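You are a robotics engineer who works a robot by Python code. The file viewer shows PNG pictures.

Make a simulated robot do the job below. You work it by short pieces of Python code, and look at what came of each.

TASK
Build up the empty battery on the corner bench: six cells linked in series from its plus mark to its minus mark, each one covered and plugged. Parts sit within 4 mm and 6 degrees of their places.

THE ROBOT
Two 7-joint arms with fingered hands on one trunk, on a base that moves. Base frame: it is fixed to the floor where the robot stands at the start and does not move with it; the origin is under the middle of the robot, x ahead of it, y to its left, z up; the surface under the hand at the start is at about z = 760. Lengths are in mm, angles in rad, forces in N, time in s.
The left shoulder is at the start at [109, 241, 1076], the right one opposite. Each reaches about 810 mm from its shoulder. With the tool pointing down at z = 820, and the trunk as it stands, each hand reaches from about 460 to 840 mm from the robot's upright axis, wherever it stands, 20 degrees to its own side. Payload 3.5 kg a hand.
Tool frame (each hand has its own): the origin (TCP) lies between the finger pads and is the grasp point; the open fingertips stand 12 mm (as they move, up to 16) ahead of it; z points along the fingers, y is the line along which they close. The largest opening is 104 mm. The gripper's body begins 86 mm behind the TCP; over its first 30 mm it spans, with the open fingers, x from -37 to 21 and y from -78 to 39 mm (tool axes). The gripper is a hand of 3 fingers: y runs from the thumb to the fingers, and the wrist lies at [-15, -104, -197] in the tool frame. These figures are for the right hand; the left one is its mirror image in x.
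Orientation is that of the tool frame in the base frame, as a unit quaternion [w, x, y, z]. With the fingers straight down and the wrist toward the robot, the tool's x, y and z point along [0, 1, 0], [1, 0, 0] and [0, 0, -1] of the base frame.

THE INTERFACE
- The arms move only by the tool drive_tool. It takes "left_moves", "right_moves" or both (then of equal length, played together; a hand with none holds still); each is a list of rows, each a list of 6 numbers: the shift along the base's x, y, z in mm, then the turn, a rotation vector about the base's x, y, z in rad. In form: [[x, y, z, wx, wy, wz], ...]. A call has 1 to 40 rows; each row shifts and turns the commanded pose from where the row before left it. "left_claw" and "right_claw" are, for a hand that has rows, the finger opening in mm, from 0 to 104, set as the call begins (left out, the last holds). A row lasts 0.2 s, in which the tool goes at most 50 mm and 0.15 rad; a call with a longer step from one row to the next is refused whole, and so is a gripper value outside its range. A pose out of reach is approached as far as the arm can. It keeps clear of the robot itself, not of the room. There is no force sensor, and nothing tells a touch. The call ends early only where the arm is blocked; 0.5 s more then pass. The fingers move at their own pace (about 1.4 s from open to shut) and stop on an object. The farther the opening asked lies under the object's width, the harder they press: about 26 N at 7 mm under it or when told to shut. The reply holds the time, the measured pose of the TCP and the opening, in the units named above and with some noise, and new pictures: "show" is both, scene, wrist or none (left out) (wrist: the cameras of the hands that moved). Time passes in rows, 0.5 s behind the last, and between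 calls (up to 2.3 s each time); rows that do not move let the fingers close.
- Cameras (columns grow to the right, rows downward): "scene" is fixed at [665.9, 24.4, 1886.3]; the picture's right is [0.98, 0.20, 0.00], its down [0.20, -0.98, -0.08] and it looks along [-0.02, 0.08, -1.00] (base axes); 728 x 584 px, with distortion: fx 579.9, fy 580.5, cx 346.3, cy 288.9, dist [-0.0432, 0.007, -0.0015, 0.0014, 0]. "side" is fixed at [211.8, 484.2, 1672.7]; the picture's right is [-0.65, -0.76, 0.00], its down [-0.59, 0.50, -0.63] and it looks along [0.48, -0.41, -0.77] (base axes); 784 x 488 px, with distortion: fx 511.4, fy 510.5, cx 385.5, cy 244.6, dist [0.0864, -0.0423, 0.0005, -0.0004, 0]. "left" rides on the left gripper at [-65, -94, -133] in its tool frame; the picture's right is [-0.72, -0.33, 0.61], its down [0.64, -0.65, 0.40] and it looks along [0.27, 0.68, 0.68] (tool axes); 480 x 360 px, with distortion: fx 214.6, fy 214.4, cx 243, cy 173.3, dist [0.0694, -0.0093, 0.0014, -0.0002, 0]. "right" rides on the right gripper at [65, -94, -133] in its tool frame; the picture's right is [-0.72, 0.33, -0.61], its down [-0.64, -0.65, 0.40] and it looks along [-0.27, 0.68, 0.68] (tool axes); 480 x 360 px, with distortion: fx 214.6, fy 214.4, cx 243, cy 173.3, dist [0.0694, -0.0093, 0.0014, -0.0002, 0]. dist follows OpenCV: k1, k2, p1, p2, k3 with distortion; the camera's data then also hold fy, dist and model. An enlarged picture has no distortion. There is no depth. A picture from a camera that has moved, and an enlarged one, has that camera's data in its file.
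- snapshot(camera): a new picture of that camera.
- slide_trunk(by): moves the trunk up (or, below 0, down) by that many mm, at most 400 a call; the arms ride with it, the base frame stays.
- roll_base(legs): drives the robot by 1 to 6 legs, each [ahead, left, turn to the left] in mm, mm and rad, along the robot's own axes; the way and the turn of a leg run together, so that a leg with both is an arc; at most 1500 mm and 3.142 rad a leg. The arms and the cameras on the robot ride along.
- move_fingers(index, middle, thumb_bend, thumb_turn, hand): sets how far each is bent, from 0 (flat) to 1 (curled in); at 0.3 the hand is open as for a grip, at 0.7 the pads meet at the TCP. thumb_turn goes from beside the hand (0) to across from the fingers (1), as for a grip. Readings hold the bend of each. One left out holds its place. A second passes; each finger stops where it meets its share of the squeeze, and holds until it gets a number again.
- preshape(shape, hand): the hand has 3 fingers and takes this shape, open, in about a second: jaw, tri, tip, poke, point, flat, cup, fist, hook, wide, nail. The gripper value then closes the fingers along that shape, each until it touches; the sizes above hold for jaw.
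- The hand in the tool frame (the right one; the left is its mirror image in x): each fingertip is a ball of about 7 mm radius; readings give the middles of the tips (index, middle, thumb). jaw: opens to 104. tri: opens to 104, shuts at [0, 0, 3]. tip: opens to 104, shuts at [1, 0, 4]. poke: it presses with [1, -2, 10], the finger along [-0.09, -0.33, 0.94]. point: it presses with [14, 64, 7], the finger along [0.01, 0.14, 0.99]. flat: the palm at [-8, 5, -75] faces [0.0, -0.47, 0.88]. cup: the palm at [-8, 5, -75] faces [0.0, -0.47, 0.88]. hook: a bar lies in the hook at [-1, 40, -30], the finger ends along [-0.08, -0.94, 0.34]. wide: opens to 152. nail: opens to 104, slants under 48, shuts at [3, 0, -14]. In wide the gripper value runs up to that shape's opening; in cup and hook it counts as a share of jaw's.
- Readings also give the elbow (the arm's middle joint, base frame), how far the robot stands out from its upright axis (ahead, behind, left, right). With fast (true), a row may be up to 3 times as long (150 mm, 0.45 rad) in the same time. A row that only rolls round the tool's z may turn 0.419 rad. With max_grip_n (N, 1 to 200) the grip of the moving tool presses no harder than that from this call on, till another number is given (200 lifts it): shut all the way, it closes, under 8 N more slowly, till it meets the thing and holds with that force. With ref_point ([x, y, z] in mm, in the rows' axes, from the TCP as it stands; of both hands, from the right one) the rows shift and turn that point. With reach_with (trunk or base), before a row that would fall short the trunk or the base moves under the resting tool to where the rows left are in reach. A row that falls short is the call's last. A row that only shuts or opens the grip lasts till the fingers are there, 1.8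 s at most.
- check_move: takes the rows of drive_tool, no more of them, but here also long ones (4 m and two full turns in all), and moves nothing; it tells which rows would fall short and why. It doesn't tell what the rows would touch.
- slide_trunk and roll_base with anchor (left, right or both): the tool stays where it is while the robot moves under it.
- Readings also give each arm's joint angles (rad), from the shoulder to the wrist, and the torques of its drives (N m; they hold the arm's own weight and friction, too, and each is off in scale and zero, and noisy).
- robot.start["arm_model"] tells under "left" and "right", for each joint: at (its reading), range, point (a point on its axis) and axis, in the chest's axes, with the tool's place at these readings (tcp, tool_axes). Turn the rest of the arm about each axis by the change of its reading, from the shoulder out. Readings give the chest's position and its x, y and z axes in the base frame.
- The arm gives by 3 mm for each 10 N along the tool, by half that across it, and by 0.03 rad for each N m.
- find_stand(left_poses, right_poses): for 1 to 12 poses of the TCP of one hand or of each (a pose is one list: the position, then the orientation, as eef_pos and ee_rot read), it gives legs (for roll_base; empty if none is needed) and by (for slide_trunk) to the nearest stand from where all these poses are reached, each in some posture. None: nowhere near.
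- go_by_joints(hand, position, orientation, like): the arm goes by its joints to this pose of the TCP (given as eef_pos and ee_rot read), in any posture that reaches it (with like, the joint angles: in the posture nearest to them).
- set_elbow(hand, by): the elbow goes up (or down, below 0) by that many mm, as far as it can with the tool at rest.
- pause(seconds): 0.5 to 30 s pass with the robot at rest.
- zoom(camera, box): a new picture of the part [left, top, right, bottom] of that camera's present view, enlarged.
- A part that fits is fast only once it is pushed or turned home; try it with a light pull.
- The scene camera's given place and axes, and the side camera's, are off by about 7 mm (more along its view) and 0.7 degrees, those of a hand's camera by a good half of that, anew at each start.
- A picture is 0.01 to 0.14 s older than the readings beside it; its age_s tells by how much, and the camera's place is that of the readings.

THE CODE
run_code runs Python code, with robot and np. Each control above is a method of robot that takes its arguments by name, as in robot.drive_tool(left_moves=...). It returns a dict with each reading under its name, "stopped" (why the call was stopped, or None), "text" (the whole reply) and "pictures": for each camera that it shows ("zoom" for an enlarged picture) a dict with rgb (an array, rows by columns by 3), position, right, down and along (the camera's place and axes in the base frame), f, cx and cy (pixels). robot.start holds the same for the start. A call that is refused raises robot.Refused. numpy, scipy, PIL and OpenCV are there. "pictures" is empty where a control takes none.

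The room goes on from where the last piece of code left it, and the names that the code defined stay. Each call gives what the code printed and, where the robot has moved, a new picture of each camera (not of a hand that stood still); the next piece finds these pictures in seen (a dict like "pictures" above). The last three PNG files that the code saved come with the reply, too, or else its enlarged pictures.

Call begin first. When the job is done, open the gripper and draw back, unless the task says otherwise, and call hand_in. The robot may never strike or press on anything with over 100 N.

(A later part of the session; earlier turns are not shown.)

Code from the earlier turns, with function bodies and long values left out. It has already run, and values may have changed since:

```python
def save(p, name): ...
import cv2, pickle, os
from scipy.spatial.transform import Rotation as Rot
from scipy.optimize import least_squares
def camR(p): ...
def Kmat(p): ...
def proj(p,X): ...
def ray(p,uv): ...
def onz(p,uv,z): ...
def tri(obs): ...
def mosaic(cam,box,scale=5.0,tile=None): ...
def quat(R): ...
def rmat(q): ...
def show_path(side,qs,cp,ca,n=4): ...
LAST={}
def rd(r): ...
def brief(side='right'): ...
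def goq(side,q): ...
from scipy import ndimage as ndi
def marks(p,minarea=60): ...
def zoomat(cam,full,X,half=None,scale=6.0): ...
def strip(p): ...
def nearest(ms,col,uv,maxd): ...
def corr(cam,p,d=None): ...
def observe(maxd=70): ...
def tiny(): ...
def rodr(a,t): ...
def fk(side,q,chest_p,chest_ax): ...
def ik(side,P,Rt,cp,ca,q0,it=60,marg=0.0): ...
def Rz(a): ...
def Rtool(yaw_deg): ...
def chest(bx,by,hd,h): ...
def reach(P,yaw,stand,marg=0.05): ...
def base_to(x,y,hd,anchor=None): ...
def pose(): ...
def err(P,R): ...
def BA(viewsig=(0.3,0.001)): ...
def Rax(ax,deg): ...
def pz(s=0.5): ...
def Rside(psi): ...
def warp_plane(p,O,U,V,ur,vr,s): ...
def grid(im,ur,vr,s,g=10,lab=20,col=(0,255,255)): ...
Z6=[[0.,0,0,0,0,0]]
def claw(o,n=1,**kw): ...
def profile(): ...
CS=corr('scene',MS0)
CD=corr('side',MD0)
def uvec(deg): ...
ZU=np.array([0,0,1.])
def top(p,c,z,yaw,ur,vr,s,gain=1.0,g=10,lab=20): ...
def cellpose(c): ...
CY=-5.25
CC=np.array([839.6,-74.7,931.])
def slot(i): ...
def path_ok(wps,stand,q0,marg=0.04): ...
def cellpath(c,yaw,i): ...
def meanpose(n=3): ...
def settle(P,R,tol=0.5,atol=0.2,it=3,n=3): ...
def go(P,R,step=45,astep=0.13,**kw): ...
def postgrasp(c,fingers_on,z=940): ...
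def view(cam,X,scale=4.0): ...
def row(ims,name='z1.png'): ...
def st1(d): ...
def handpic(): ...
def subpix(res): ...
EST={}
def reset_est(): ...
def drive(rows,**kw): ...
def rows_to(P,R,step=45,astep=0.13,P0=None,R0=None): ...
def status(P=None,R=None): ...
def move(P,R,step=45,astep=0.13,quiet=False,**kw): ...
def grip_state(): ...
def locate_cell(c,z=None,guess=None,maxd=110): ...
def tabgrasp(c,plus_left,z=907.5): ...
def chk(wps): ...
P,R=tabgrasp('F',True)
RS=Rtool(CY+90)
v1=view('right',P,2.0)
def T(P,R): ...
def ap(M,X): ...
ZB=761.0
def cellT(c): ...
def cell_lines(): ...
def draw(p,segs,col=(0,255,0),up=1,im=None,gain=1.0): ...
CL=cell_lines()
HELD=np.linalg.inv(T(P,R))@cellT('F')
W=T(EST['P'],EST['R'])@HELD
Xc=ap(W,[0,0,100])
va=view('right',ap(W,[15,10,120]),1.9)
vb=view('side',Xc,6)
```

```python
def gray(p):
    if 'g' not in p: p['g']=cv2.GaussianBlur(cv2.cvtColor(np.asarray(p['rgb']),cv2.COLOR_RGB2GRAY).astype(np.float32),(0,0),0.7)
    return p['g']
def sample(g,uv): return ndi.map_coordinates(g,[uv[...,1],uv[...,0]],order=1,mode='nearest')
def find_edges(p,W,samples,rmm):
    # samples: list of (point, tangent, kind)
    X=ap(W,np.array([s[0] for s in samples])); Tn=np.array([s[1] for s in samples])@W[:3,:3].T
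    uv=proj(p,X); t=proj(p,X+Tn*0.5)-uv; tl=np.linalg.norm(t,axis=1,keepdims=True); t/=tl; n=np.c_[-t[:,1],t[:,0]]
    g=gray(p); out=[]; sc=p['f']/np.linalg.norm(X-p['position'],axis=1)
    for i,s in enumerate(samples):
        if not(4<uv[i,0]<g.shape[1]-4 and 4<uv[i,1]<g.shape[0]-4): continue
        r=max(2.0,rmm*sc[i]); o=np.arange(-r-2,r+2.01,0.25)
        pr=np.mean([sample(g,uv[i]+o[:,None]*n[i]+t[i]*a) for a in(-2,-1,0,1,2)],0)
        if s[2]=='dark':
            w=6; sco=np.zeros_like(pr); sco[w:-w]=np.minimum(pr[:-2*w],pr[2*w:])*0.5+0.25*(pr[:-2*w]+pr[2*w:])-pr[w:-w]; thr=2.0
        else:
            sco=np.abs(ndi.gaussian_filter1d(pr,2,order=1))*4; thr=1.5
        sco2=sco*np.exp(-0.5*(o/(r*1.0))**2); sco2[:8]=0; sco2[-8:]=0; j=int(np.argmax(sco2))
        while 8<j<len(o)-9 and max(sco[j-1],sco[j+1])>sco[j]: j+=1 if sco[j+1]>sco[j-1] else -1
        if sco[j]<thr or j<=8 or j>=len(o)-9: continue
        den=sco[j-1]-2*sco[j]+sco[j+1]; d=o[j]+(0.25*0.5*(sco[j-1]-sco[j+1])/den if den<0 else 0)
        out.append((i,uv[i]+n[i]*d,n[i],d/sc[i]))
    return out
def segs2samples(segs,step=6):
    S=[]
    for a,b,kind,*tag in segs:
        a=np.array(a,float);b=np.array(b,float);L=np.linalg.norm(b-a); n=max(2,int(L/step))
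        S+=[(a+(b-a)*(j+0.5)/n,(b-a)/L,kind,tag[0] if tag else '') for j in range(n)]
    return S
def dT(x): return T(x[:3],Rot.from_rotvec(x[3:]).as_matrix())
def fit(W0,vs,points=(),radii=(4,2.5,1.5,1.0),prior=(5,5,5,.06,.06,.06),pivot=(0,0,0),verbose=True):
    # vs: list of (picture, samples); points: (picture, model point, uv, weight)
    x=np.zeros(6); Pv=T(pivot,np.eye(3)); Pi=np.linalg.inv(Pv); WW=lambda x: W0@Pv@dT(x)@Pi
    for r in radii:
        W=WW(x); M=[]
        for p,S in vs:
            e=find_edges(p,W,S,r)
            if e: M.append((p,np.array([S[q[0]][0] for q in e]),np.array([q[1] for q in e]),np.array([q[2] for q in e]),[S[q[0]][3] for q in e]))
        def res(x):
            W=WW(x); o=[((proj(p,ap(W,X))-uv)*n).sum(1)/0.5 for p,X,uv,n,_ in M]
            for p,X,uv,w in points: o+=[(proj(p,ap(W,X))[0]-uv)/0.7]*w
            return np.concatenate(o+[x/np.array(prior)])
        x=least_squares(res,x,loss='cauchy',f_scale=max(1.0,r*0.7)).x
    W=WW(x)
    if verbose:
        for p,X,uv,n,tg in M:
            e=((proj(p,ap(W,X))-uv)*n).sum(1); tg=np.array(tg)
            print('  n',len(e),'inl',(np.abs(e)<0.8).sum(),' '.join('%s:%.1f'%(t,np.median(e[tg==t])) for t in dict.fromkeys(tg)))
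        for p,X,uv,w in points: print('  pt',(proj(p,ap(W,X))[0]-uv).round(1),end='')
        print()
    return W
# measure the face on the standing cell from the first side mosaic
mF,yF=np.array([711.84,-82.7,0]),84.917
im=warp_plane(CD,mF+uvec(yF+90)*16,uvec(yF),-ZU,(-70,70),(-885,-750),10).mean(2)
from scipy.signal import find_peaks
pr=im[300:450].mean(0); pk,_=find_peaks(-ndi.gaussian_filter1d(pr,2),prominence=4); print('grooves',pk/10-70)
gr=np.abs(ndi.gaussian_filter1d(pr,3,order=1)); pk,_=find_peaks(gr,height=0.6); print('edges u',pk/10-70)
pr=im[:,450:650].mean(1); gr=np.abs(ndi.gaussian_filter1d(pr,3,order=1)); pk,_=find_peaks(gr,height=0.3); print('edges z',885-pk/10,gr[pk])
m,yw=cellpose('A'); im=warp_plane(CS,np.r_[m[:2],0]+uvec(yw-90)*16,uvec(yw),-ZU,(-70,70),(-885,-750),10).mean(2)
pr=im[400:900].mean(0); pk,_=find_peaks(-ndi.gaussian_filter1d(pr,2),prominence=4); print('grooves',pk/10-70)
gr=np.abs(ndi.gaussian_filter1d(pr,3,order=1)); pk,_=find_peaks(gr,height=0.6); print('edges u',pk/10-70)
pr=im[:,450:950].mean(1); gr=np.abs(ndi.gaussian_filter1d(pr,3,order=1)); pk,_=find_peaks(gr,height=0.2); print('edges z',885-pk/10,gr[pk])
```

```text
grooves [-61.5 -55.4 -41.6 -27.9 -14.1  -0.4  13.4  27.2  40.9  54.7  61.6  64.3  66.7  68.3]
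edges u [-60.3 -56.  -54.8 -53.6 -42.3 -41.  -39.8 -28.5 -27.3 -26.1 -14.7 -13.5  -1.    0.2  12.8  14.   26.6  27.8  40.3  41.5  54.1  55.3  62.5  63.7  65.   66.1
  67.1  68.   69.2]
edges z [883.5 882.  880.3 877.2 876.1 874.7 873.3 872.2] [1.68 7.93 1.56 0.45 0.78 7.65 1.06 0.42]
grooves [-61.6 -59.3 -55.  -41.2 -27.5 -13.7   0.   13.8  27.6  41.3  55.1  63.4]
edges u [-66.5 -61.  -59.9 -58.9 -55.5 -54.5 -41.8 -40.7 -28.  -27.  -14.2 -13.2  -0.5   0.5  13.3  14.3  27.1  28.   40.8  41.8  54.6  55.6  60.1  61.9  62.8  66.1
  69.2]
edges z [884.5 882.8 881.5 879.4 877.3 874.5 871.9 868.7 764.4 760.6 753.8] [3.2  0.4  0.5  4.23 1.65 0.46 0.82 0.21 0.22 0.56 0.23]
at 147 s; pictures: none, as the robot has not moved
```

```python
def smooth_rows(P,R,vmax=30,amax=0.09,P0=None,R0=None):
    if P0 is None: P0,R0=EST['P'],EST['R']
    d=np.asarray(P,float)-P0; w=Rot.from_matrix(R@R0.T).as_rotvec()
    n=int(max(2,np.ceil(1.3*np.linalg.norm(d)/vmax)+1,np.ceil(1.3*np.linalg.norm(w)/amax)+1))
    x=(np.arange(n)+0.5)/n; k=np.minimum(1,np.minimum(x,1-x)/0.23); k/=k.sum()
    return [[float(v) for v in np.r_[d*a,w*a]] for a in k]
def carry(P,R,vmax=30,amax=0.09,check=True,**kw):
    rows=smooth_rows(P,R,vmax,amax)
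    if check:
        t=robot.check_move(right_moves=rows_to(P,R,60,0.2)[:40])['text']
        if not t.startswith('every row'): print('NOT MOVED:',t); raise RuntimeError('reach')
    r=drive(rows,**kw); status(np.asarray(P,float),R)
    if r['stopped']: raise RuntimeError(r['stopped'])
def face_segs(v,z0=4):
    S=[((k*13.76,v,z0),(k*13.76,v,102),'dark','g') for k in range(-4,5)]
    S+=[((-57,v,0),(57,v,0),'edge','bot')]*2
    return S
def fit_cell(W0,cams=('right','side','scene'),show=True,radii=(4,2.5,1.5,1.0)):
    vs=[];pts=[];pics=[]
    for cam in cams:
        if cam=='right': ps=[view(cam,ap(W0,[0,0,55]),3.0),view(cam,ap(W0,[43*np.sign((np.linalg.inv(W0)@np.r_[EST['P']+EST['R'][:,0]*50,1])[0]),0,187]),5)]
        else: ps=[view(cam,ap(W0,[0,0,90]),6 if cam=='side' else 5.5)]
        p=ps[0]; loc=ap(np.linalg.inv(W0),p['position']); v=16*np.sign(loc[1])
        if abs(loc[1])/np.linalg.norm(loc)>0.2: vs.append((p,segs2samples(face_segs(v),7)))
        p=ps[-1]; ms=marks(p,500)
        for s,u in(('+',43),('-',-43)):
            X=ap(W0,[u,0,187]); sc=p['f']/np.linalg.norm(X-p['position']); m=nearest(ms,s,proj(p,X)[0],5*sc)
            full_area=np.pi*(7.5*sc)**2
            if m is not None and m[2]>0.85*full_area: pts.append((p,[u,0,187],m[1],2 if cam=='right' else 3))
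        pics.append(ps[0])
    W=fit(W0,vs,pts,pivot=(0,0,140),radii=radii)
    return W,pics
def slotT(i,plus_front): return T(np.r_[slot(i)[:2],931.],Rz(np.radians(CY+(180 if plus_front else 0))))
def slot_lines():
    return np.array([((-65,-18,0),(65,-18,0)),((-65,18,0),(65,18,0)),((-65,-18,0),(-65,18,0)),((65,-18,0),(65,18,0))],float)
def report(W,S):
    D=np.linalg.inv(S)@W; print('cell in slot frame: bottom',D[:3,3].round(2),'top',ap(D,[0,0,187]).round(2),'rot',np.degrees(Rot.from_matrix(D[:3,:3]).as_rotvec()).round(2))
def TT(): return T(EST['P'],EST['R'])
carry(np.r_[P[:2],1115],R)
S=slotT(5,True); G=S@T([0,0,25],np.eye(3))@np.linalg.inv(HELD)
carry(np.r_[G[:2,3],1115],G[:3,:3]); carry(G[:3,3]-[0,0,10],G[:3,:3],vmax=8); pz(1); grip_state()
W,pics=fit_cell(TT()@HELD); report(W,S); HELD1=np.linalg.inv(TT())@W
print((np.linalg.inv(HELD)@HELD1).round(3))
row([draw(p,ap(S,slot_lines()),(255,255,0),im=draw(p,ap(W,CL))) for p in pics])
```

```text
est [ 717.1  -63.7 1115.5] err [ 0.7 -0.  -0.5] [-0.22 -0.11 -0.18] raw [716.8, -63.7, 1115.8] open 5.5 elbz 1358.7
est [ 831.7 -134.5 1114.8] err [1.2 0.2 0.2] [-0.    0.   -0.14] raw [831.2, -134.6, 1114.7] open 5.3 elbz 1280.8
est [ 832.8 -135.2 1092.5] err [ 0.1  0.8 -0. ] [ 0.   0.  -0.1] raw [832.7, -136.0, 1092.6] open 5.3 elbz 1271.2
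open 5.3 [0.68, 0.67, 0.67, 1.0] [[5.3, 9.3, 4.3], [-11.4, 10.2, 5.6], [0.5, -10.2, 1.6]] tq [13.08, 7.65, 8.62, -4.43, 1.76, 0.84, 0.04]
  n 158 inl 116 g:-0.0 bot:1.7
  n 139 inl 139 g:0.2 bot:0.1
  pt [-0.   2.3]  pt [-1.6  5.3]  pt [ 2. -5.]
cell in slot frame: bottom [ 0.64  5.22 12.8 ] top [ -0.41   0.82 199.74] rot [ 1.35 -0.31 -0.67]
[[ 1.    0.01 -0.01  0.62]
 [-0.01  1.   -0.02  4.4 ]
 [ 0.01  0.02  1.   -2.25]
 [ 0.    0.    0.    1.  ]]
at 157 s; pictures: scene, right, side, z1.png
```

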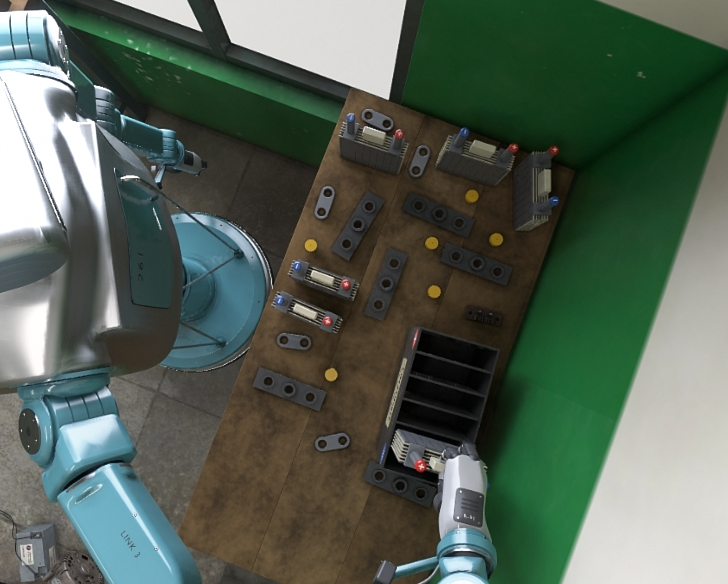

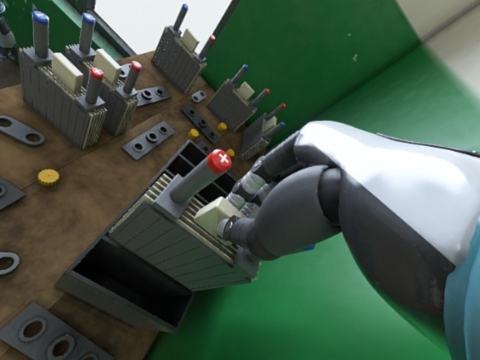

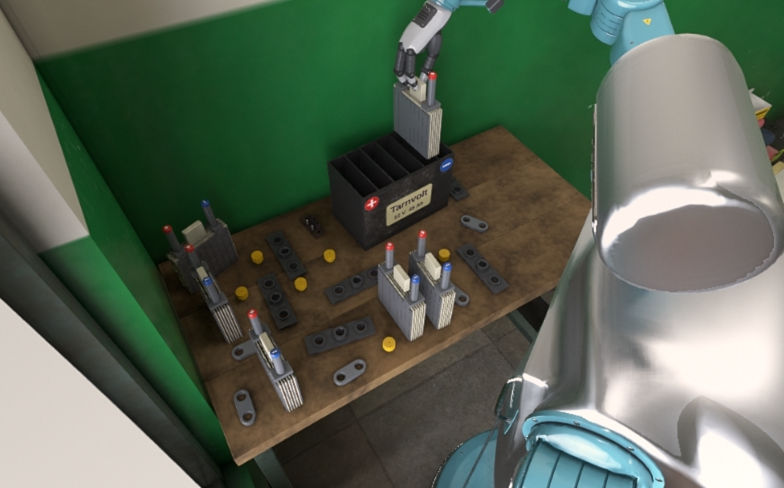

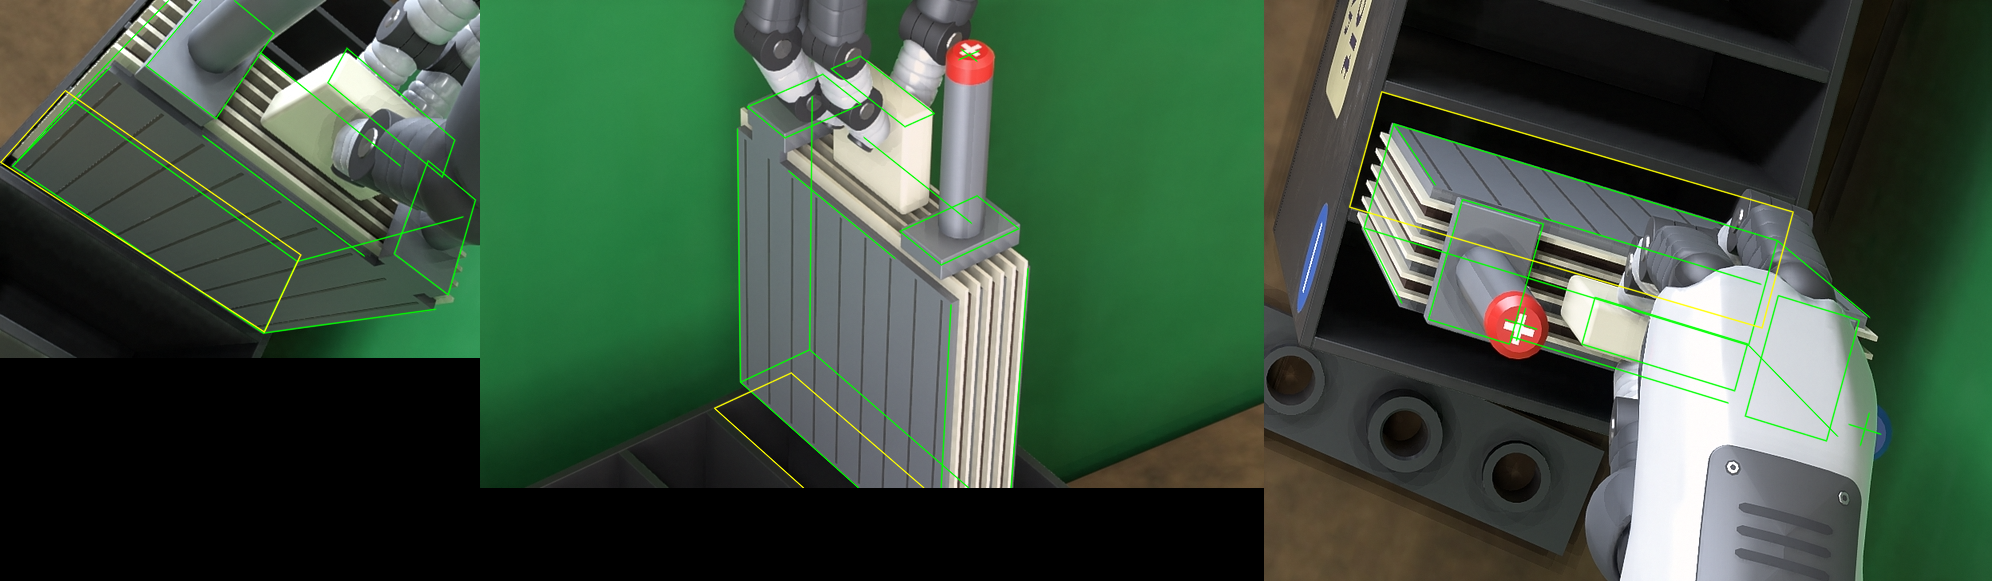

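```python
def fit_cell(W0,cams=('right','side','scene'),radii=(4,2.5,1.5,1.0),zmin=4):
    vs=[];pts=[];pics=[]
    for cam in cams:
        if cam=='right':
            ps=[view(cam,ap(W0,[0,0,55]),3.0),view(cam,ap(W0,[43*np.sign((np.linalg.inv(W0)@np.r_[EST['P']+EST['R'][:,0]*50,1])[0]),0,187]),5)]
            for p in ps: p['position']=p['position']+EST['P']-pose()[0]
        else: ps=[view(cam,ap(W0,[0,0,85]),5.2 if cam=='side' else 5.5)]
        p=ps[0]; loc=ap(np.linalg.inv(W0),p['position']); v=16*np.sign(loc[1])
        if abs(loc[1])/np.linalg.norm(loc)>0.07:
            sg=face_segs(v,zmin)
            if zmin>4: sg=sg[:-2]
            if abs(loc[1])/np.linalg.norm(loc)<0.12: sg=[s for s in sg if s[3]=='bot']
            if sg: vs.append((p,segs2samples(sg,14 if cam=='right' else 7)))
        p=ps[-1]; ms=marks(p,500)
        for s,u in(('+',43),('-',-43)):
            X=ap(W0,[u,0,187]); sc=p['f']/np.linalg.norm(X-p['position']); m=nearest(ms,s,proj(p,X)[0],5*sc)
            if m is not None and m[2]>0.85*np.pi*(7.5*sc)**2: pts.append((p,[u,0,187],m[1],1 if cam=='right' else 3))
        pics.append(ps[0])
    return fit(W0,vs,pts,pivot=(0,0,140),radii=radii),pics
def align_cell(W,S,h,vmax=5):
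    G=S@T([0,0,h],np.eye(3))@np.linalg.inv(W)@TT(); H=np.linalg.inv(TT())@W
    carry(G[:3,3],G[:3,:3],vmax=vmax,amax=0.02,check=False); pz(1)
    W,pics=fit_cell(TT()@H,radii=(2.5,1.5,1.0)); report(W,S); return W,pics
def showfit(W,S,pics): row([draw(p,ap(S,slot_lines()),(255,255,0),im=draw(p,ap(W,CL),gain=1.3)) for p in pics])
W,pics=align_cell(W,S,5); showfit(W,S,pics)
```

```text
est [ 833.1 -133.7 1084.2] err [-0.3  0.3  0.6] [0.17 0.03 0.05] raw [833.6, -134.1, 1083.4] open 4.4 elbz 1268.1
  n 79 inl 45 g:0.3 bot:1.3
  n 154 inl 154 g:0.2 bot:-0.1
  n 126 inl 98 g:-0.3 bot:0.2
  pt [-1.1  0.2]  pt [-1.3  4.5]  pt [ 0.  -7.8]
cell in slot frame: bottom [0.69 0.82 4.84] top [  0.63  -0.64 191.83] rot [ 0.45 -0.02 -0.72]
at 159 s; pictures: scene, right, side, z1.png
```

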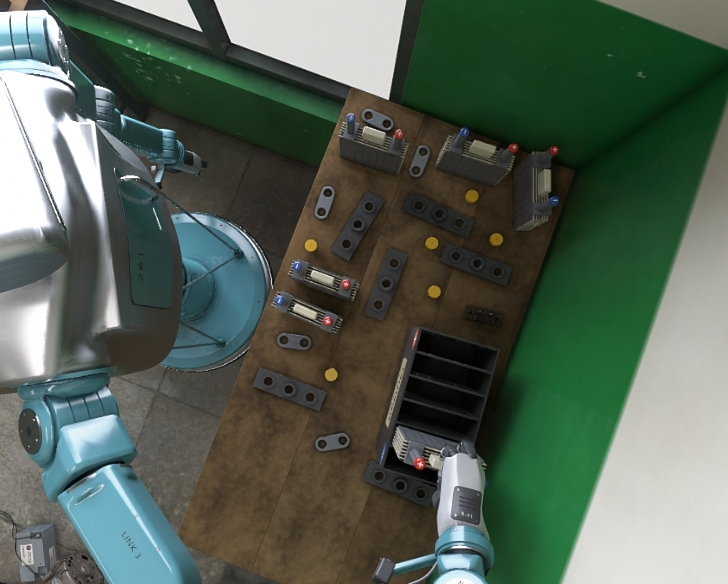

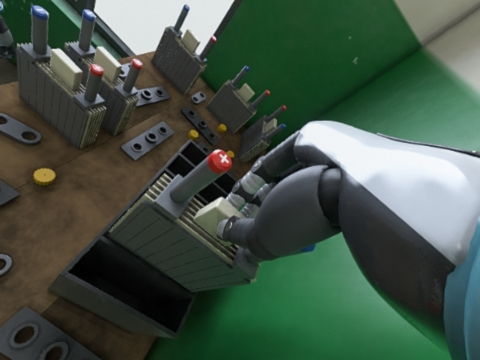

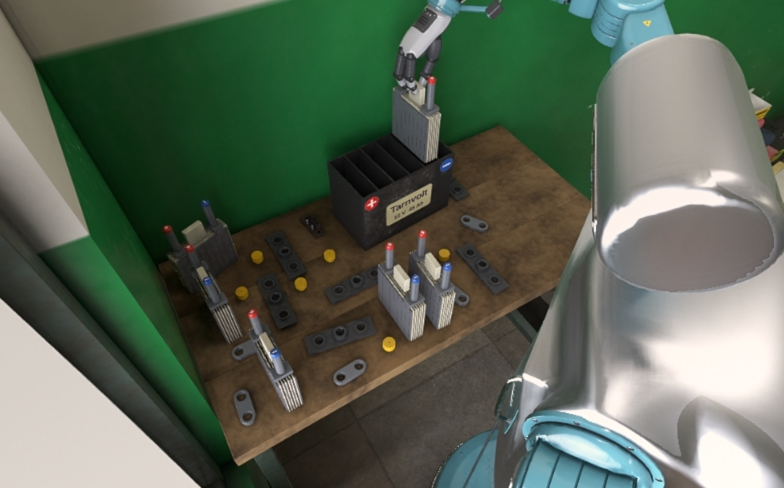

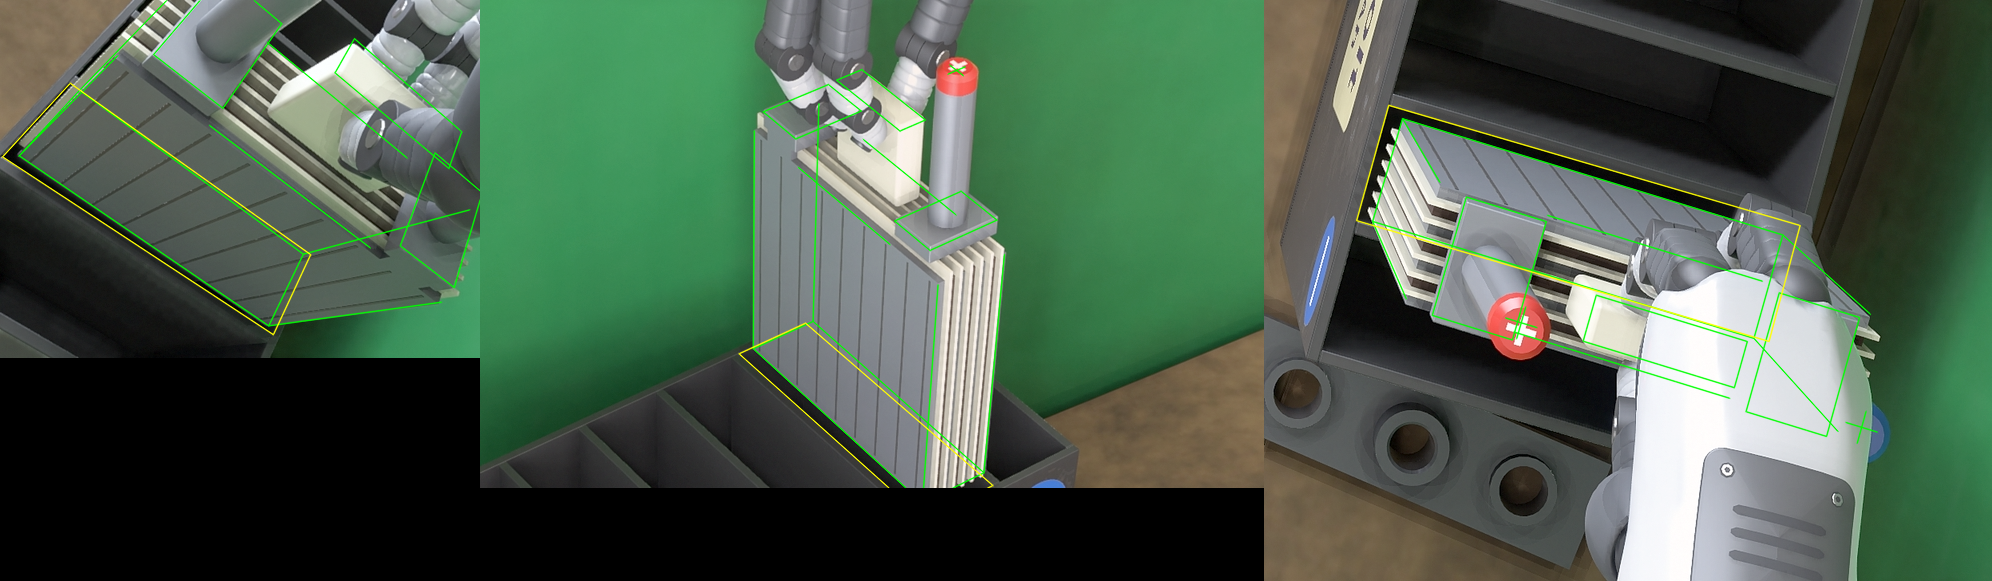

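```python
Wa,pa=fit_cell(W,cams=('side','scene'),radii=(4,3,2,1)); report(Wa,S)
Wb,pb=fit_cell(W,cams=('right',),radii=(4,3,2,1)); report(Wb,S)
# case as seen by each camera
def case_segs(which=None):
    L=[]
    for j in range(7):
        v=-120+40*j
        if j>0: L.append(((-62,v-2,0),(62,v-2,0),'edge','w%d-'%j))
        if j<6: L.append(((-62,v+2,0),(62,v+2,0),'edge','w%d+'%j))
    L+=[((-65,-116,0),(-65,116,0),'edge','fi'),((65,-116,0),(65,116,0),'edge','bi')]
    return L
CT=T(CC,Rz(np.radians(CY)))
Wc=fit(CT,[(CS,segs2samples(case_segs())),(CD,segs2samples(case_segs()))],radii=(1.2,0.8)); print(Wc[:3,3],np.degrees(Rot.from_matrix(Wc[:3,:3]).as_rotvec()))
vh=view('right',slot(6),2.2); vh['position']=vh['position']+EST['P']-pose()[0]
im=draw(vh,ap(slotT(6,True),slot_lines()),(255,255,0),up=2,gain=1.8); im=draw(vh,ap(S,slot_lines()),(255,255,0),up=2,im=im); im=draw(vh,ap(Wa,CL),up=2,im=im)
row([im,draw(pa[1],ap(Wa,CL))])
```

```text
n 156 inl 156 g:0.3 bot:-0.0
  n 122 inl 113 g:-0.3 bot:-0.1
  pt [-0.1  1.3]  pt [ 3.5 -0. ]
cell in slot frame: bottom [0.34 0.9  4.64] top [ -0.69   0.85 191.64] rot [ 0.02 -0.31 -0.65]
  n 79 inl 79 g:0.0 bot:-0.0
  pt [-0.  3.]
cell in slot frame: bottom [1.47 1.27 4.77] top [  0.36  -0.23 191.76] rot [ 0.46 -0.34 -0.7 ]
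  n 315 inl 294 w0+:0.4 w1-:0.3 w1+:0.1 w2-:-0.0 w2+:-0.0 w3-:-0.2 w3+:-0.1 w4-:-0.3 w4+:-0.2 w5-:-0.5 w5+:0.9 w6-:0.7 fi:0.1 bi:-0.1
  n 316 inl 316 w0+:0.1 w1-:-0.2 w1+:0.1 w2-:-0.2 w2+:0.0 w3-:-0.2 w3+:0.1 w4-:-0.1 w4+:0.1 w5-:-0.1 w5+:0.1 w6-:0.1 fi:-0.0 bi:0.0

[839.86 -74.87 930.36] [-0.04  0.06 -5.19]
at 159 s; pictures: z1.png
```

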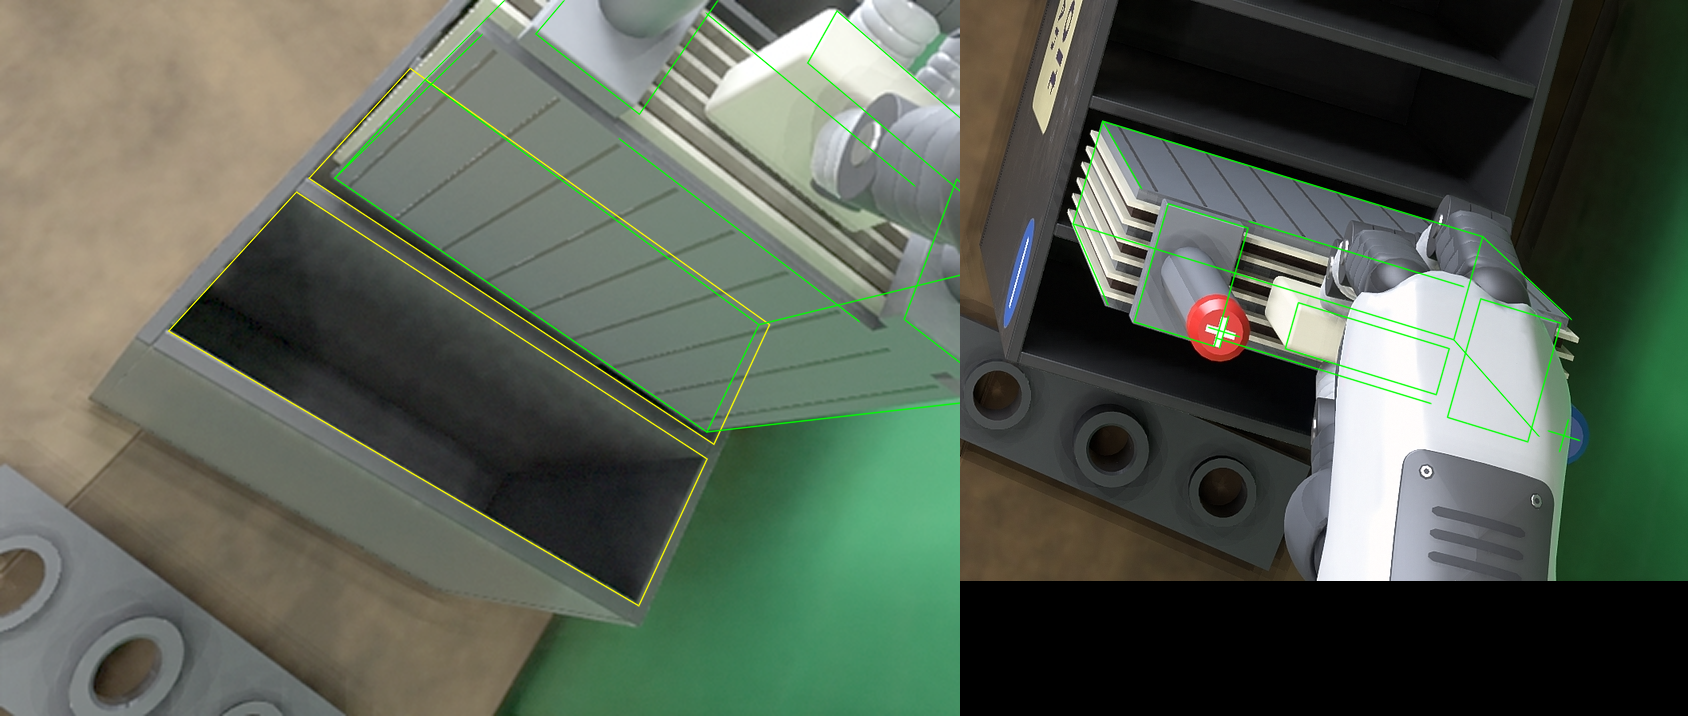

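```python
CC=np.array([839.85,-74.87,930.4]); CY=-5.19
def slotT(i,plus_front): return T(slot(i),Rz(np.radians(CY+(180 if plus_front else 0))))
S=slotT(5,True)
def align_cell(W,S,h,vmax=5,cams=('side','scene')):
    G=S@T([0,0,h],np.eye(3))@np.linalg.inv(W)@TT(); H=np.linalg.inv(TT())@W
    carry(G[:3,3],G[:3,:3],vmax=vmax,amax=0.02,check=False); pz(1)
    W,pics=fit_cell(TT()@H,cams=cams,radii=(3,2,1.0),zmin=max(4,-h*1.0+25) if h<0 else 4); report(W,S); return W,pics
def wrench():
    L=LAST; P,R,pts,axs=fk('right',L['right_joint angles'],L['chest position'],L['chest axes'])
    return np.array(L['right_joint torques']),np.cross(axs,P-pts)/1000
def dforce(t0):
    t,J=wrench(); return np.linalg.lstsq(J[:6],(t-t0)[:6],rcond=None)[0]
W,pics=align_cell(Wa,S,4)
D=np.linalg.inv(S)@W
if abs(D[1,3])+62*abs(D[1,0])<1.3 and abs(D[0,3])<1.5:
    t0=wrench()[0]
    for i in range(4):
        drive([[0,0,-1.5,0,0,0]]*2); status(); print('   dF',dforce(t0).round(1))
showfit(W,S,pics)
```

```text
est [ 833.1 -133.  1083.2] err [-0.1 -0.  -0.2] [ 0.05 -0.01  0.08] raw [833.4, -132.9, 1083.5] open 4.4 elbz 1265.2
  n 156 inl 156 g:0.2 bot:-0.0
  n 127 inl 119 g:-0.3 bot:-0.0
  pt [-0.2  1.4]  pt [ 3.5 -0. ]
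cell in slot frame: bottom [ 0.29 -0.45  4.36] top [ -0.22  -0.34 191.36] rot [-0.04 -0.16 -0.22]
est [ 833.7 -132.9 1080.1] raw [834.8, -132.9, 1079.9] open 4.4 elbz 1265.4
   dF [-0.9 -0.2 -0.3]
est [ 833.7 -132.7 1077.7] raw [833.6, -132.1, 1079.0] open 4.7 elbz 1263.6
   dF [-1.1 -0.4 -0.4]
est [ 833.8 -132.4 1074.6] raw [834.1, -131.9, 1074.4] open 4.7 elbz 1261.2
   dF [-0.5 -0.1 -0.4]
est [ 834.2 -132.5 1071.4] raw [834.9, -132.6, 1071.1] open 4.7 elbz 1265.0
   dF [-0.9 -0.2 -0.2]
at 164 s; pictures: scene, right, side, z1.png
```

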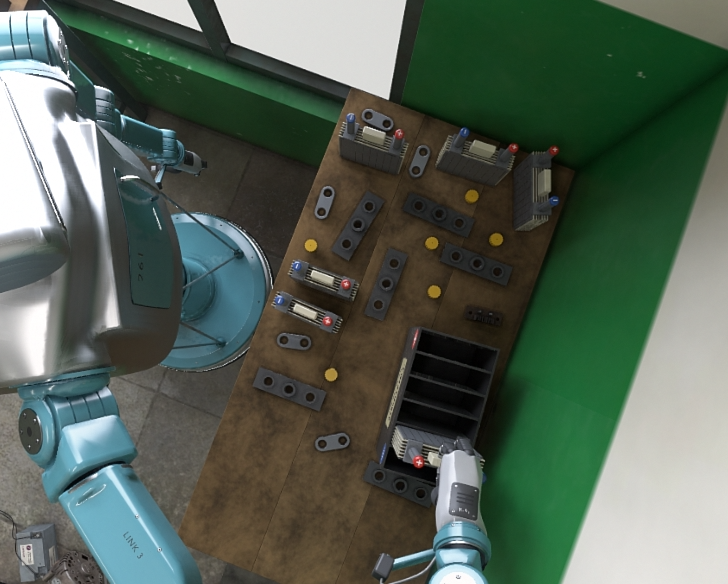

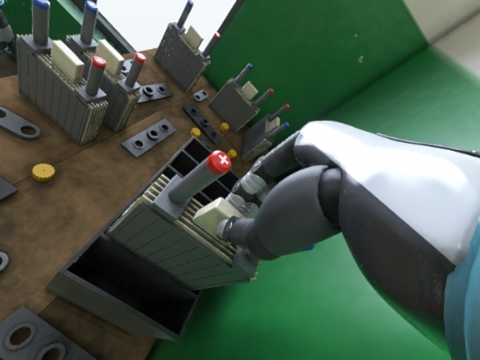

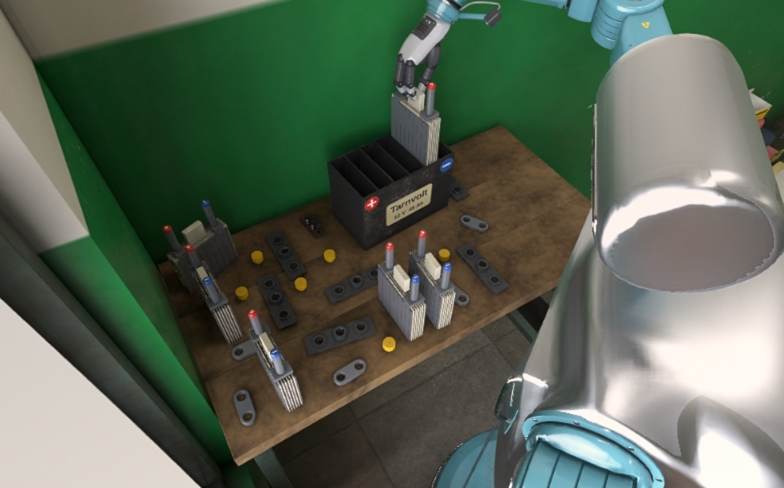

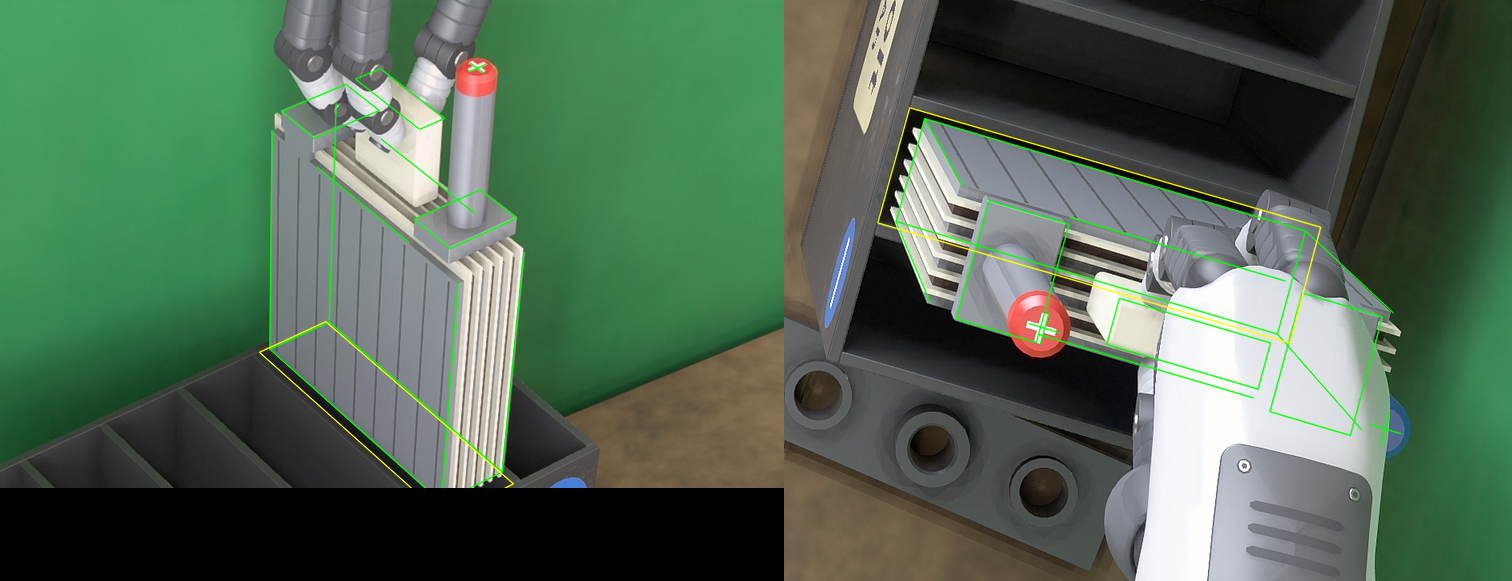

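```python
H=np.linalg.inv(T(EST['P']+[0,0,12],EST['R']))@W
PX=np.array([833.2,-133.2]); RI=EST['R'].copy()
def lower_to(z,xy,R,step=25,v=8,lim=4.0):
    while EST['P'][2]>z+0.6:
        t0=wrench()[0]; zz=max(z,EST['P'][2]-step); drive(smooth_rows(np.r_[xy,zz],R,vmax=v,amax=0.02)); f=dforce(t0)
        print('z',EST['P'].round(1),'dF',f.round(1))
        if abs(f[2])>lim or LAST['stopped'] or EST['P'][2]>zz+2: print('resistance'); return False
        if zz==z: break
    return True
ok=lower_to(946,PX,RI)
def postmark(cams=('side','scene'),s='+',X=None):
    obs=[]
    for cam in cams:
        p=view(cam,X,6); m=nearest(marks(p,500),s,proj(p,X)[0],80)
        if m is not None: obs.append((p,m[1]))
    return tri(obs)
X,e=postmark(X=ap(TT()@H,[43,0,187])); print('post',X,e,ap(np.linalg.inv(S),X)); grip_state()
row([view('side',slot(5),6),view('right',slot(5),3)])
```

```text
z [ 832.7 -133.5 1046.7] dF [-0.9 -0.1 -0.4]
z [ 833.2 -133.2 1020.9] dF [-0.2 -1.6  1.7]
z [ 833.  -132.7  995.8] dF [-1.7 -0.7 -0. ]
z [ 832.8 -133.   970.4] dF [-1.2  0.6  0.2]
z [ 833.  -133.   946.3] dF [-1.2 -0.9  0.5]
post [ 788.33 -131.09  986.01] [0.07423283975077662, 0.07423283975062507] [46.22  0.65 55.61]
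open 4.3 [0.68, 0.68, 0.67, 1.0] [[6.4, 9.8, 3.5], [-10.8, 9.5, 3.6], [1.3, -11.0, 3.1]] tq [12.66, 5.48, 8.64, -2.62, 1.79, 0.46, 0.17]
at 172 s; pictures: scene, right, side, z1.png
```

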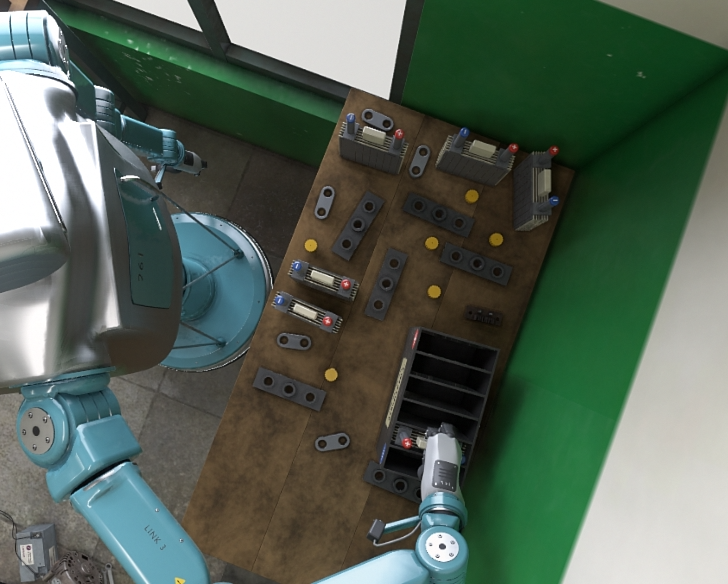

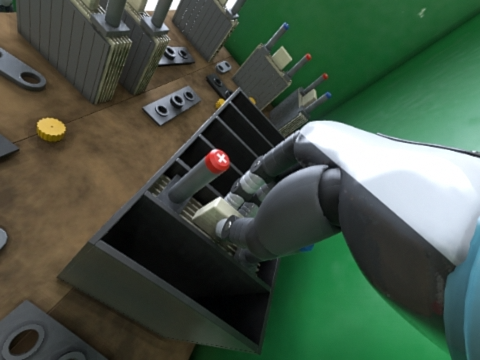

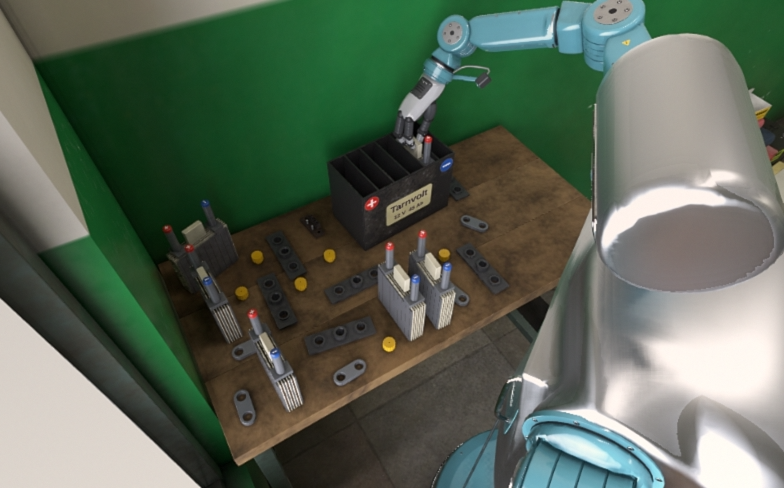

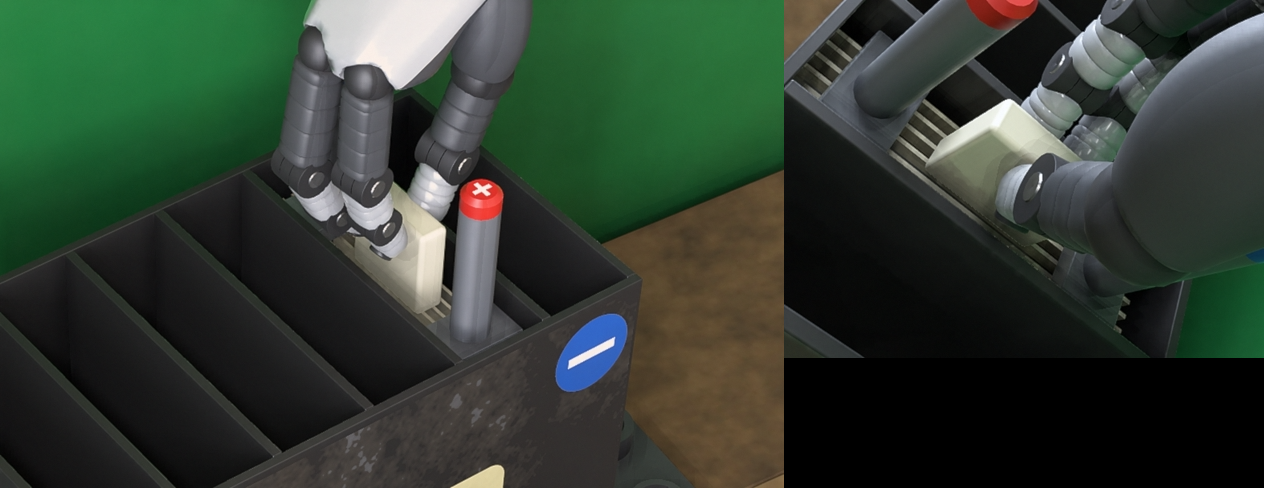

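```python
W=TT()@H; report(W,S)
CT=T(CC,Rz(np.radians(CY)))
def all_slots(): return np.concatenate([ap(slotT(i,False),slot_lines()) for i in range(1,7)])
vs=view('scene',slot(5),6); vh=view('right',slot(5)+[-30,0,10],2.5); vh['position']=vh['position']+EST['P']-pose()[0]
row([draw(vs,all_slots(),(255,255,0),im=draw(vs,ap(W,CL[CL[:,0,2]>111]),gain=1.4)),draw(vh,all_slots(),(255,255,0),up=2,im=draw(vh,ap(W,CL[CL[:,0,2]>111]),up=2,gain=1.4))])
print(LAST['right_eef_pos'],fk('right',LAST['right_joint angles'],LAST['chest position'],LAST['chest axes'])[0],LAST['robot x, y, heading'],LAST['chest position'])
```

```text
cell in slot frame: bottom [   1.29    0.23 -132.79] top [ 1.    0.34 54.21] rot [-0.03 -0.09 -0.18]
[832.6, -132.8, 946.7] [ 832.25 -134.25  947.33] [196.8, 47.4, 0.354] [246.6, 66.5, 1182.0]
at 172 s; pictures: z1.png
```

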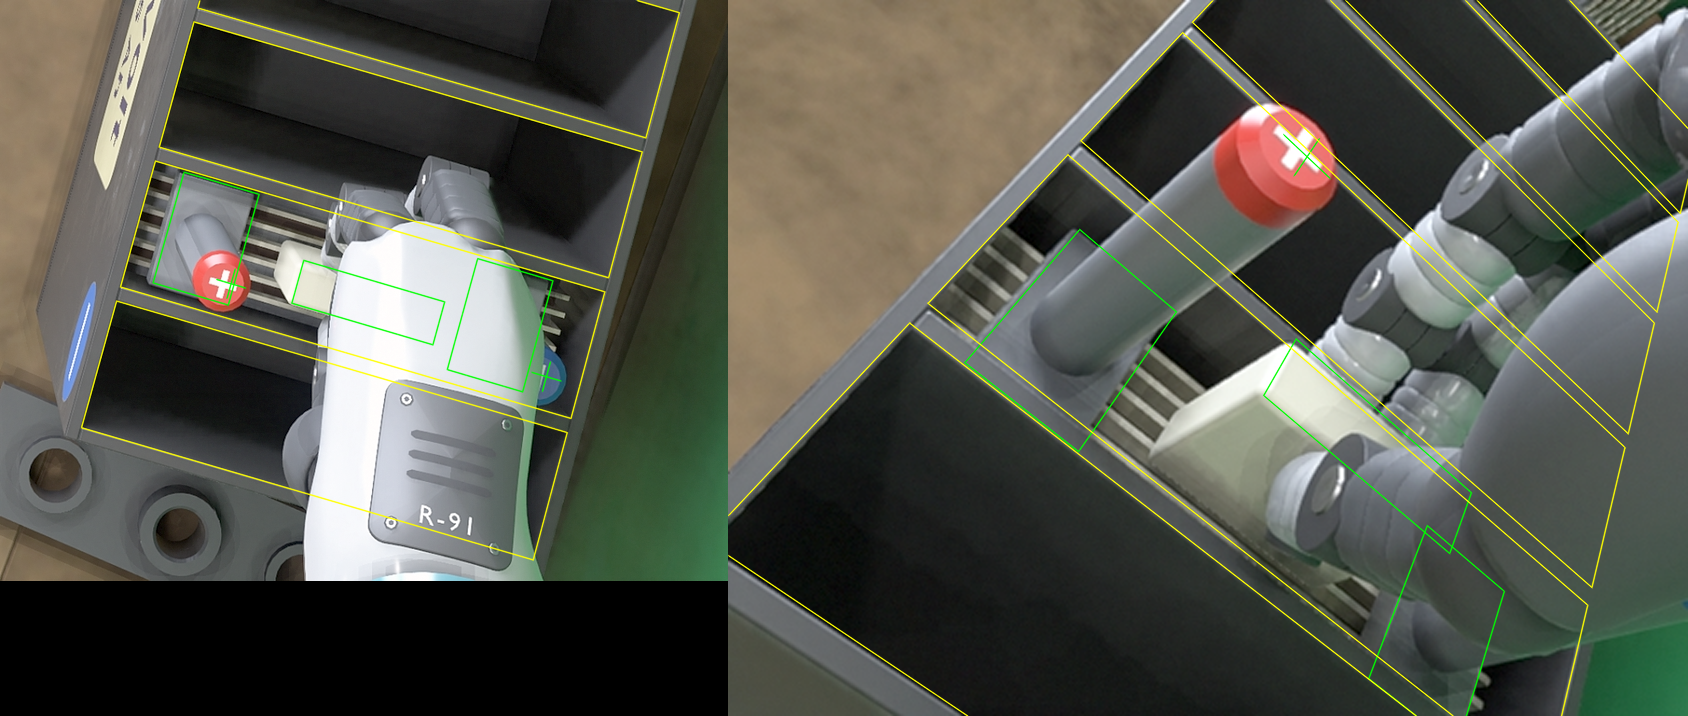

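```python
def center_post(S,s,X,tol=0.5,it=3):
    u=43 if s=='+' else -43
    for i in range(it):
        X,e=postmark(s=s,X=X); d=ap(np.linalg.inv(S),X)-[u,0,0]; print('post',d.round(2),np.round(e,2))
        if np.abs(d[:2]).max()<tol: break
        dd=-S[:3,:3]@np.r_[d[:2],0]; drive([[float(x) for x in np.r_[dd/2,0,0,0]]]*2); X=X+dd
    return X
X=center_post(S,'+',X)
t0=wrench()[0]
for i in range(12):
    drive([[0,0,-1.,0,0,0]]); f=dforce(t0); print(EST['P'].round(1),LAST['right_eef_pos'][2],f.round(1))
    if f[2]<-2.5: break
X,e=postmark(X=X-[0,0,8]); print('post',X,ap(np.linalg.inv(S),X)); grip_state()
row([view('side',slot(5),6),view('right',slot(5),3)])
```

```text
post [ 3.19  0.67 55.59] [0.08 0.08]
post [-0.63 -0.88 55.98] [0.11 0.11]
post [-0.71  0.69 55.62] [0.08 0.08]
[ 835.1 -133.2  945.5] 944.9 [ 1.6  1.5 -1.4]
[ 835.2 -133.3  944.5] 944.6 [ 0.1 -0.2  0.4]
[ 835.  -133.6  943.8] 944.3 [ 0.6  0.2 -0.5]
[ 834.8 -132.9  942.5] 942.0 [ 1.7  1.3 -1.5]
[ 835.  -132.8  941.7] 942.1 [ 0.1 -0.3 -0. ]
[ 835.  -132.6  941.1] 941.8 [-0.4 -0.2  0.5]
[ 835.2 -132.8  940.3] 940.7 [ 0.1 -0.  -0.4]
[ 835.1 -132.9  939.3] 939.3 [-0.7 -0.6  0.1]
[ 835.  -133.1  938.5] 939.0 [-0.1 -0.5  0.2]
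[ 834.9 -133.   937.9] 938.6 [-1.1 -0.1 -0.2]
[ 835.2 -133.3  937. ] 937.1 [ 2.2  2.1 -4.4]
post [ 791.95 -130.62  976.34] [42.66 -0.15 45.94]
open 4.4 [0.68, 0.68, 0.67, 1.0] [[6.4, 9.8, 3.5], [-11.4, 10.0, 3.0], [-0.2, -11.3, 3.1]] tq [11.89, 5.22, 8.15, -3.21, 1.57, 0.58, -0.02]
at 180 s; pictures: scene, right, side, z1.png
```

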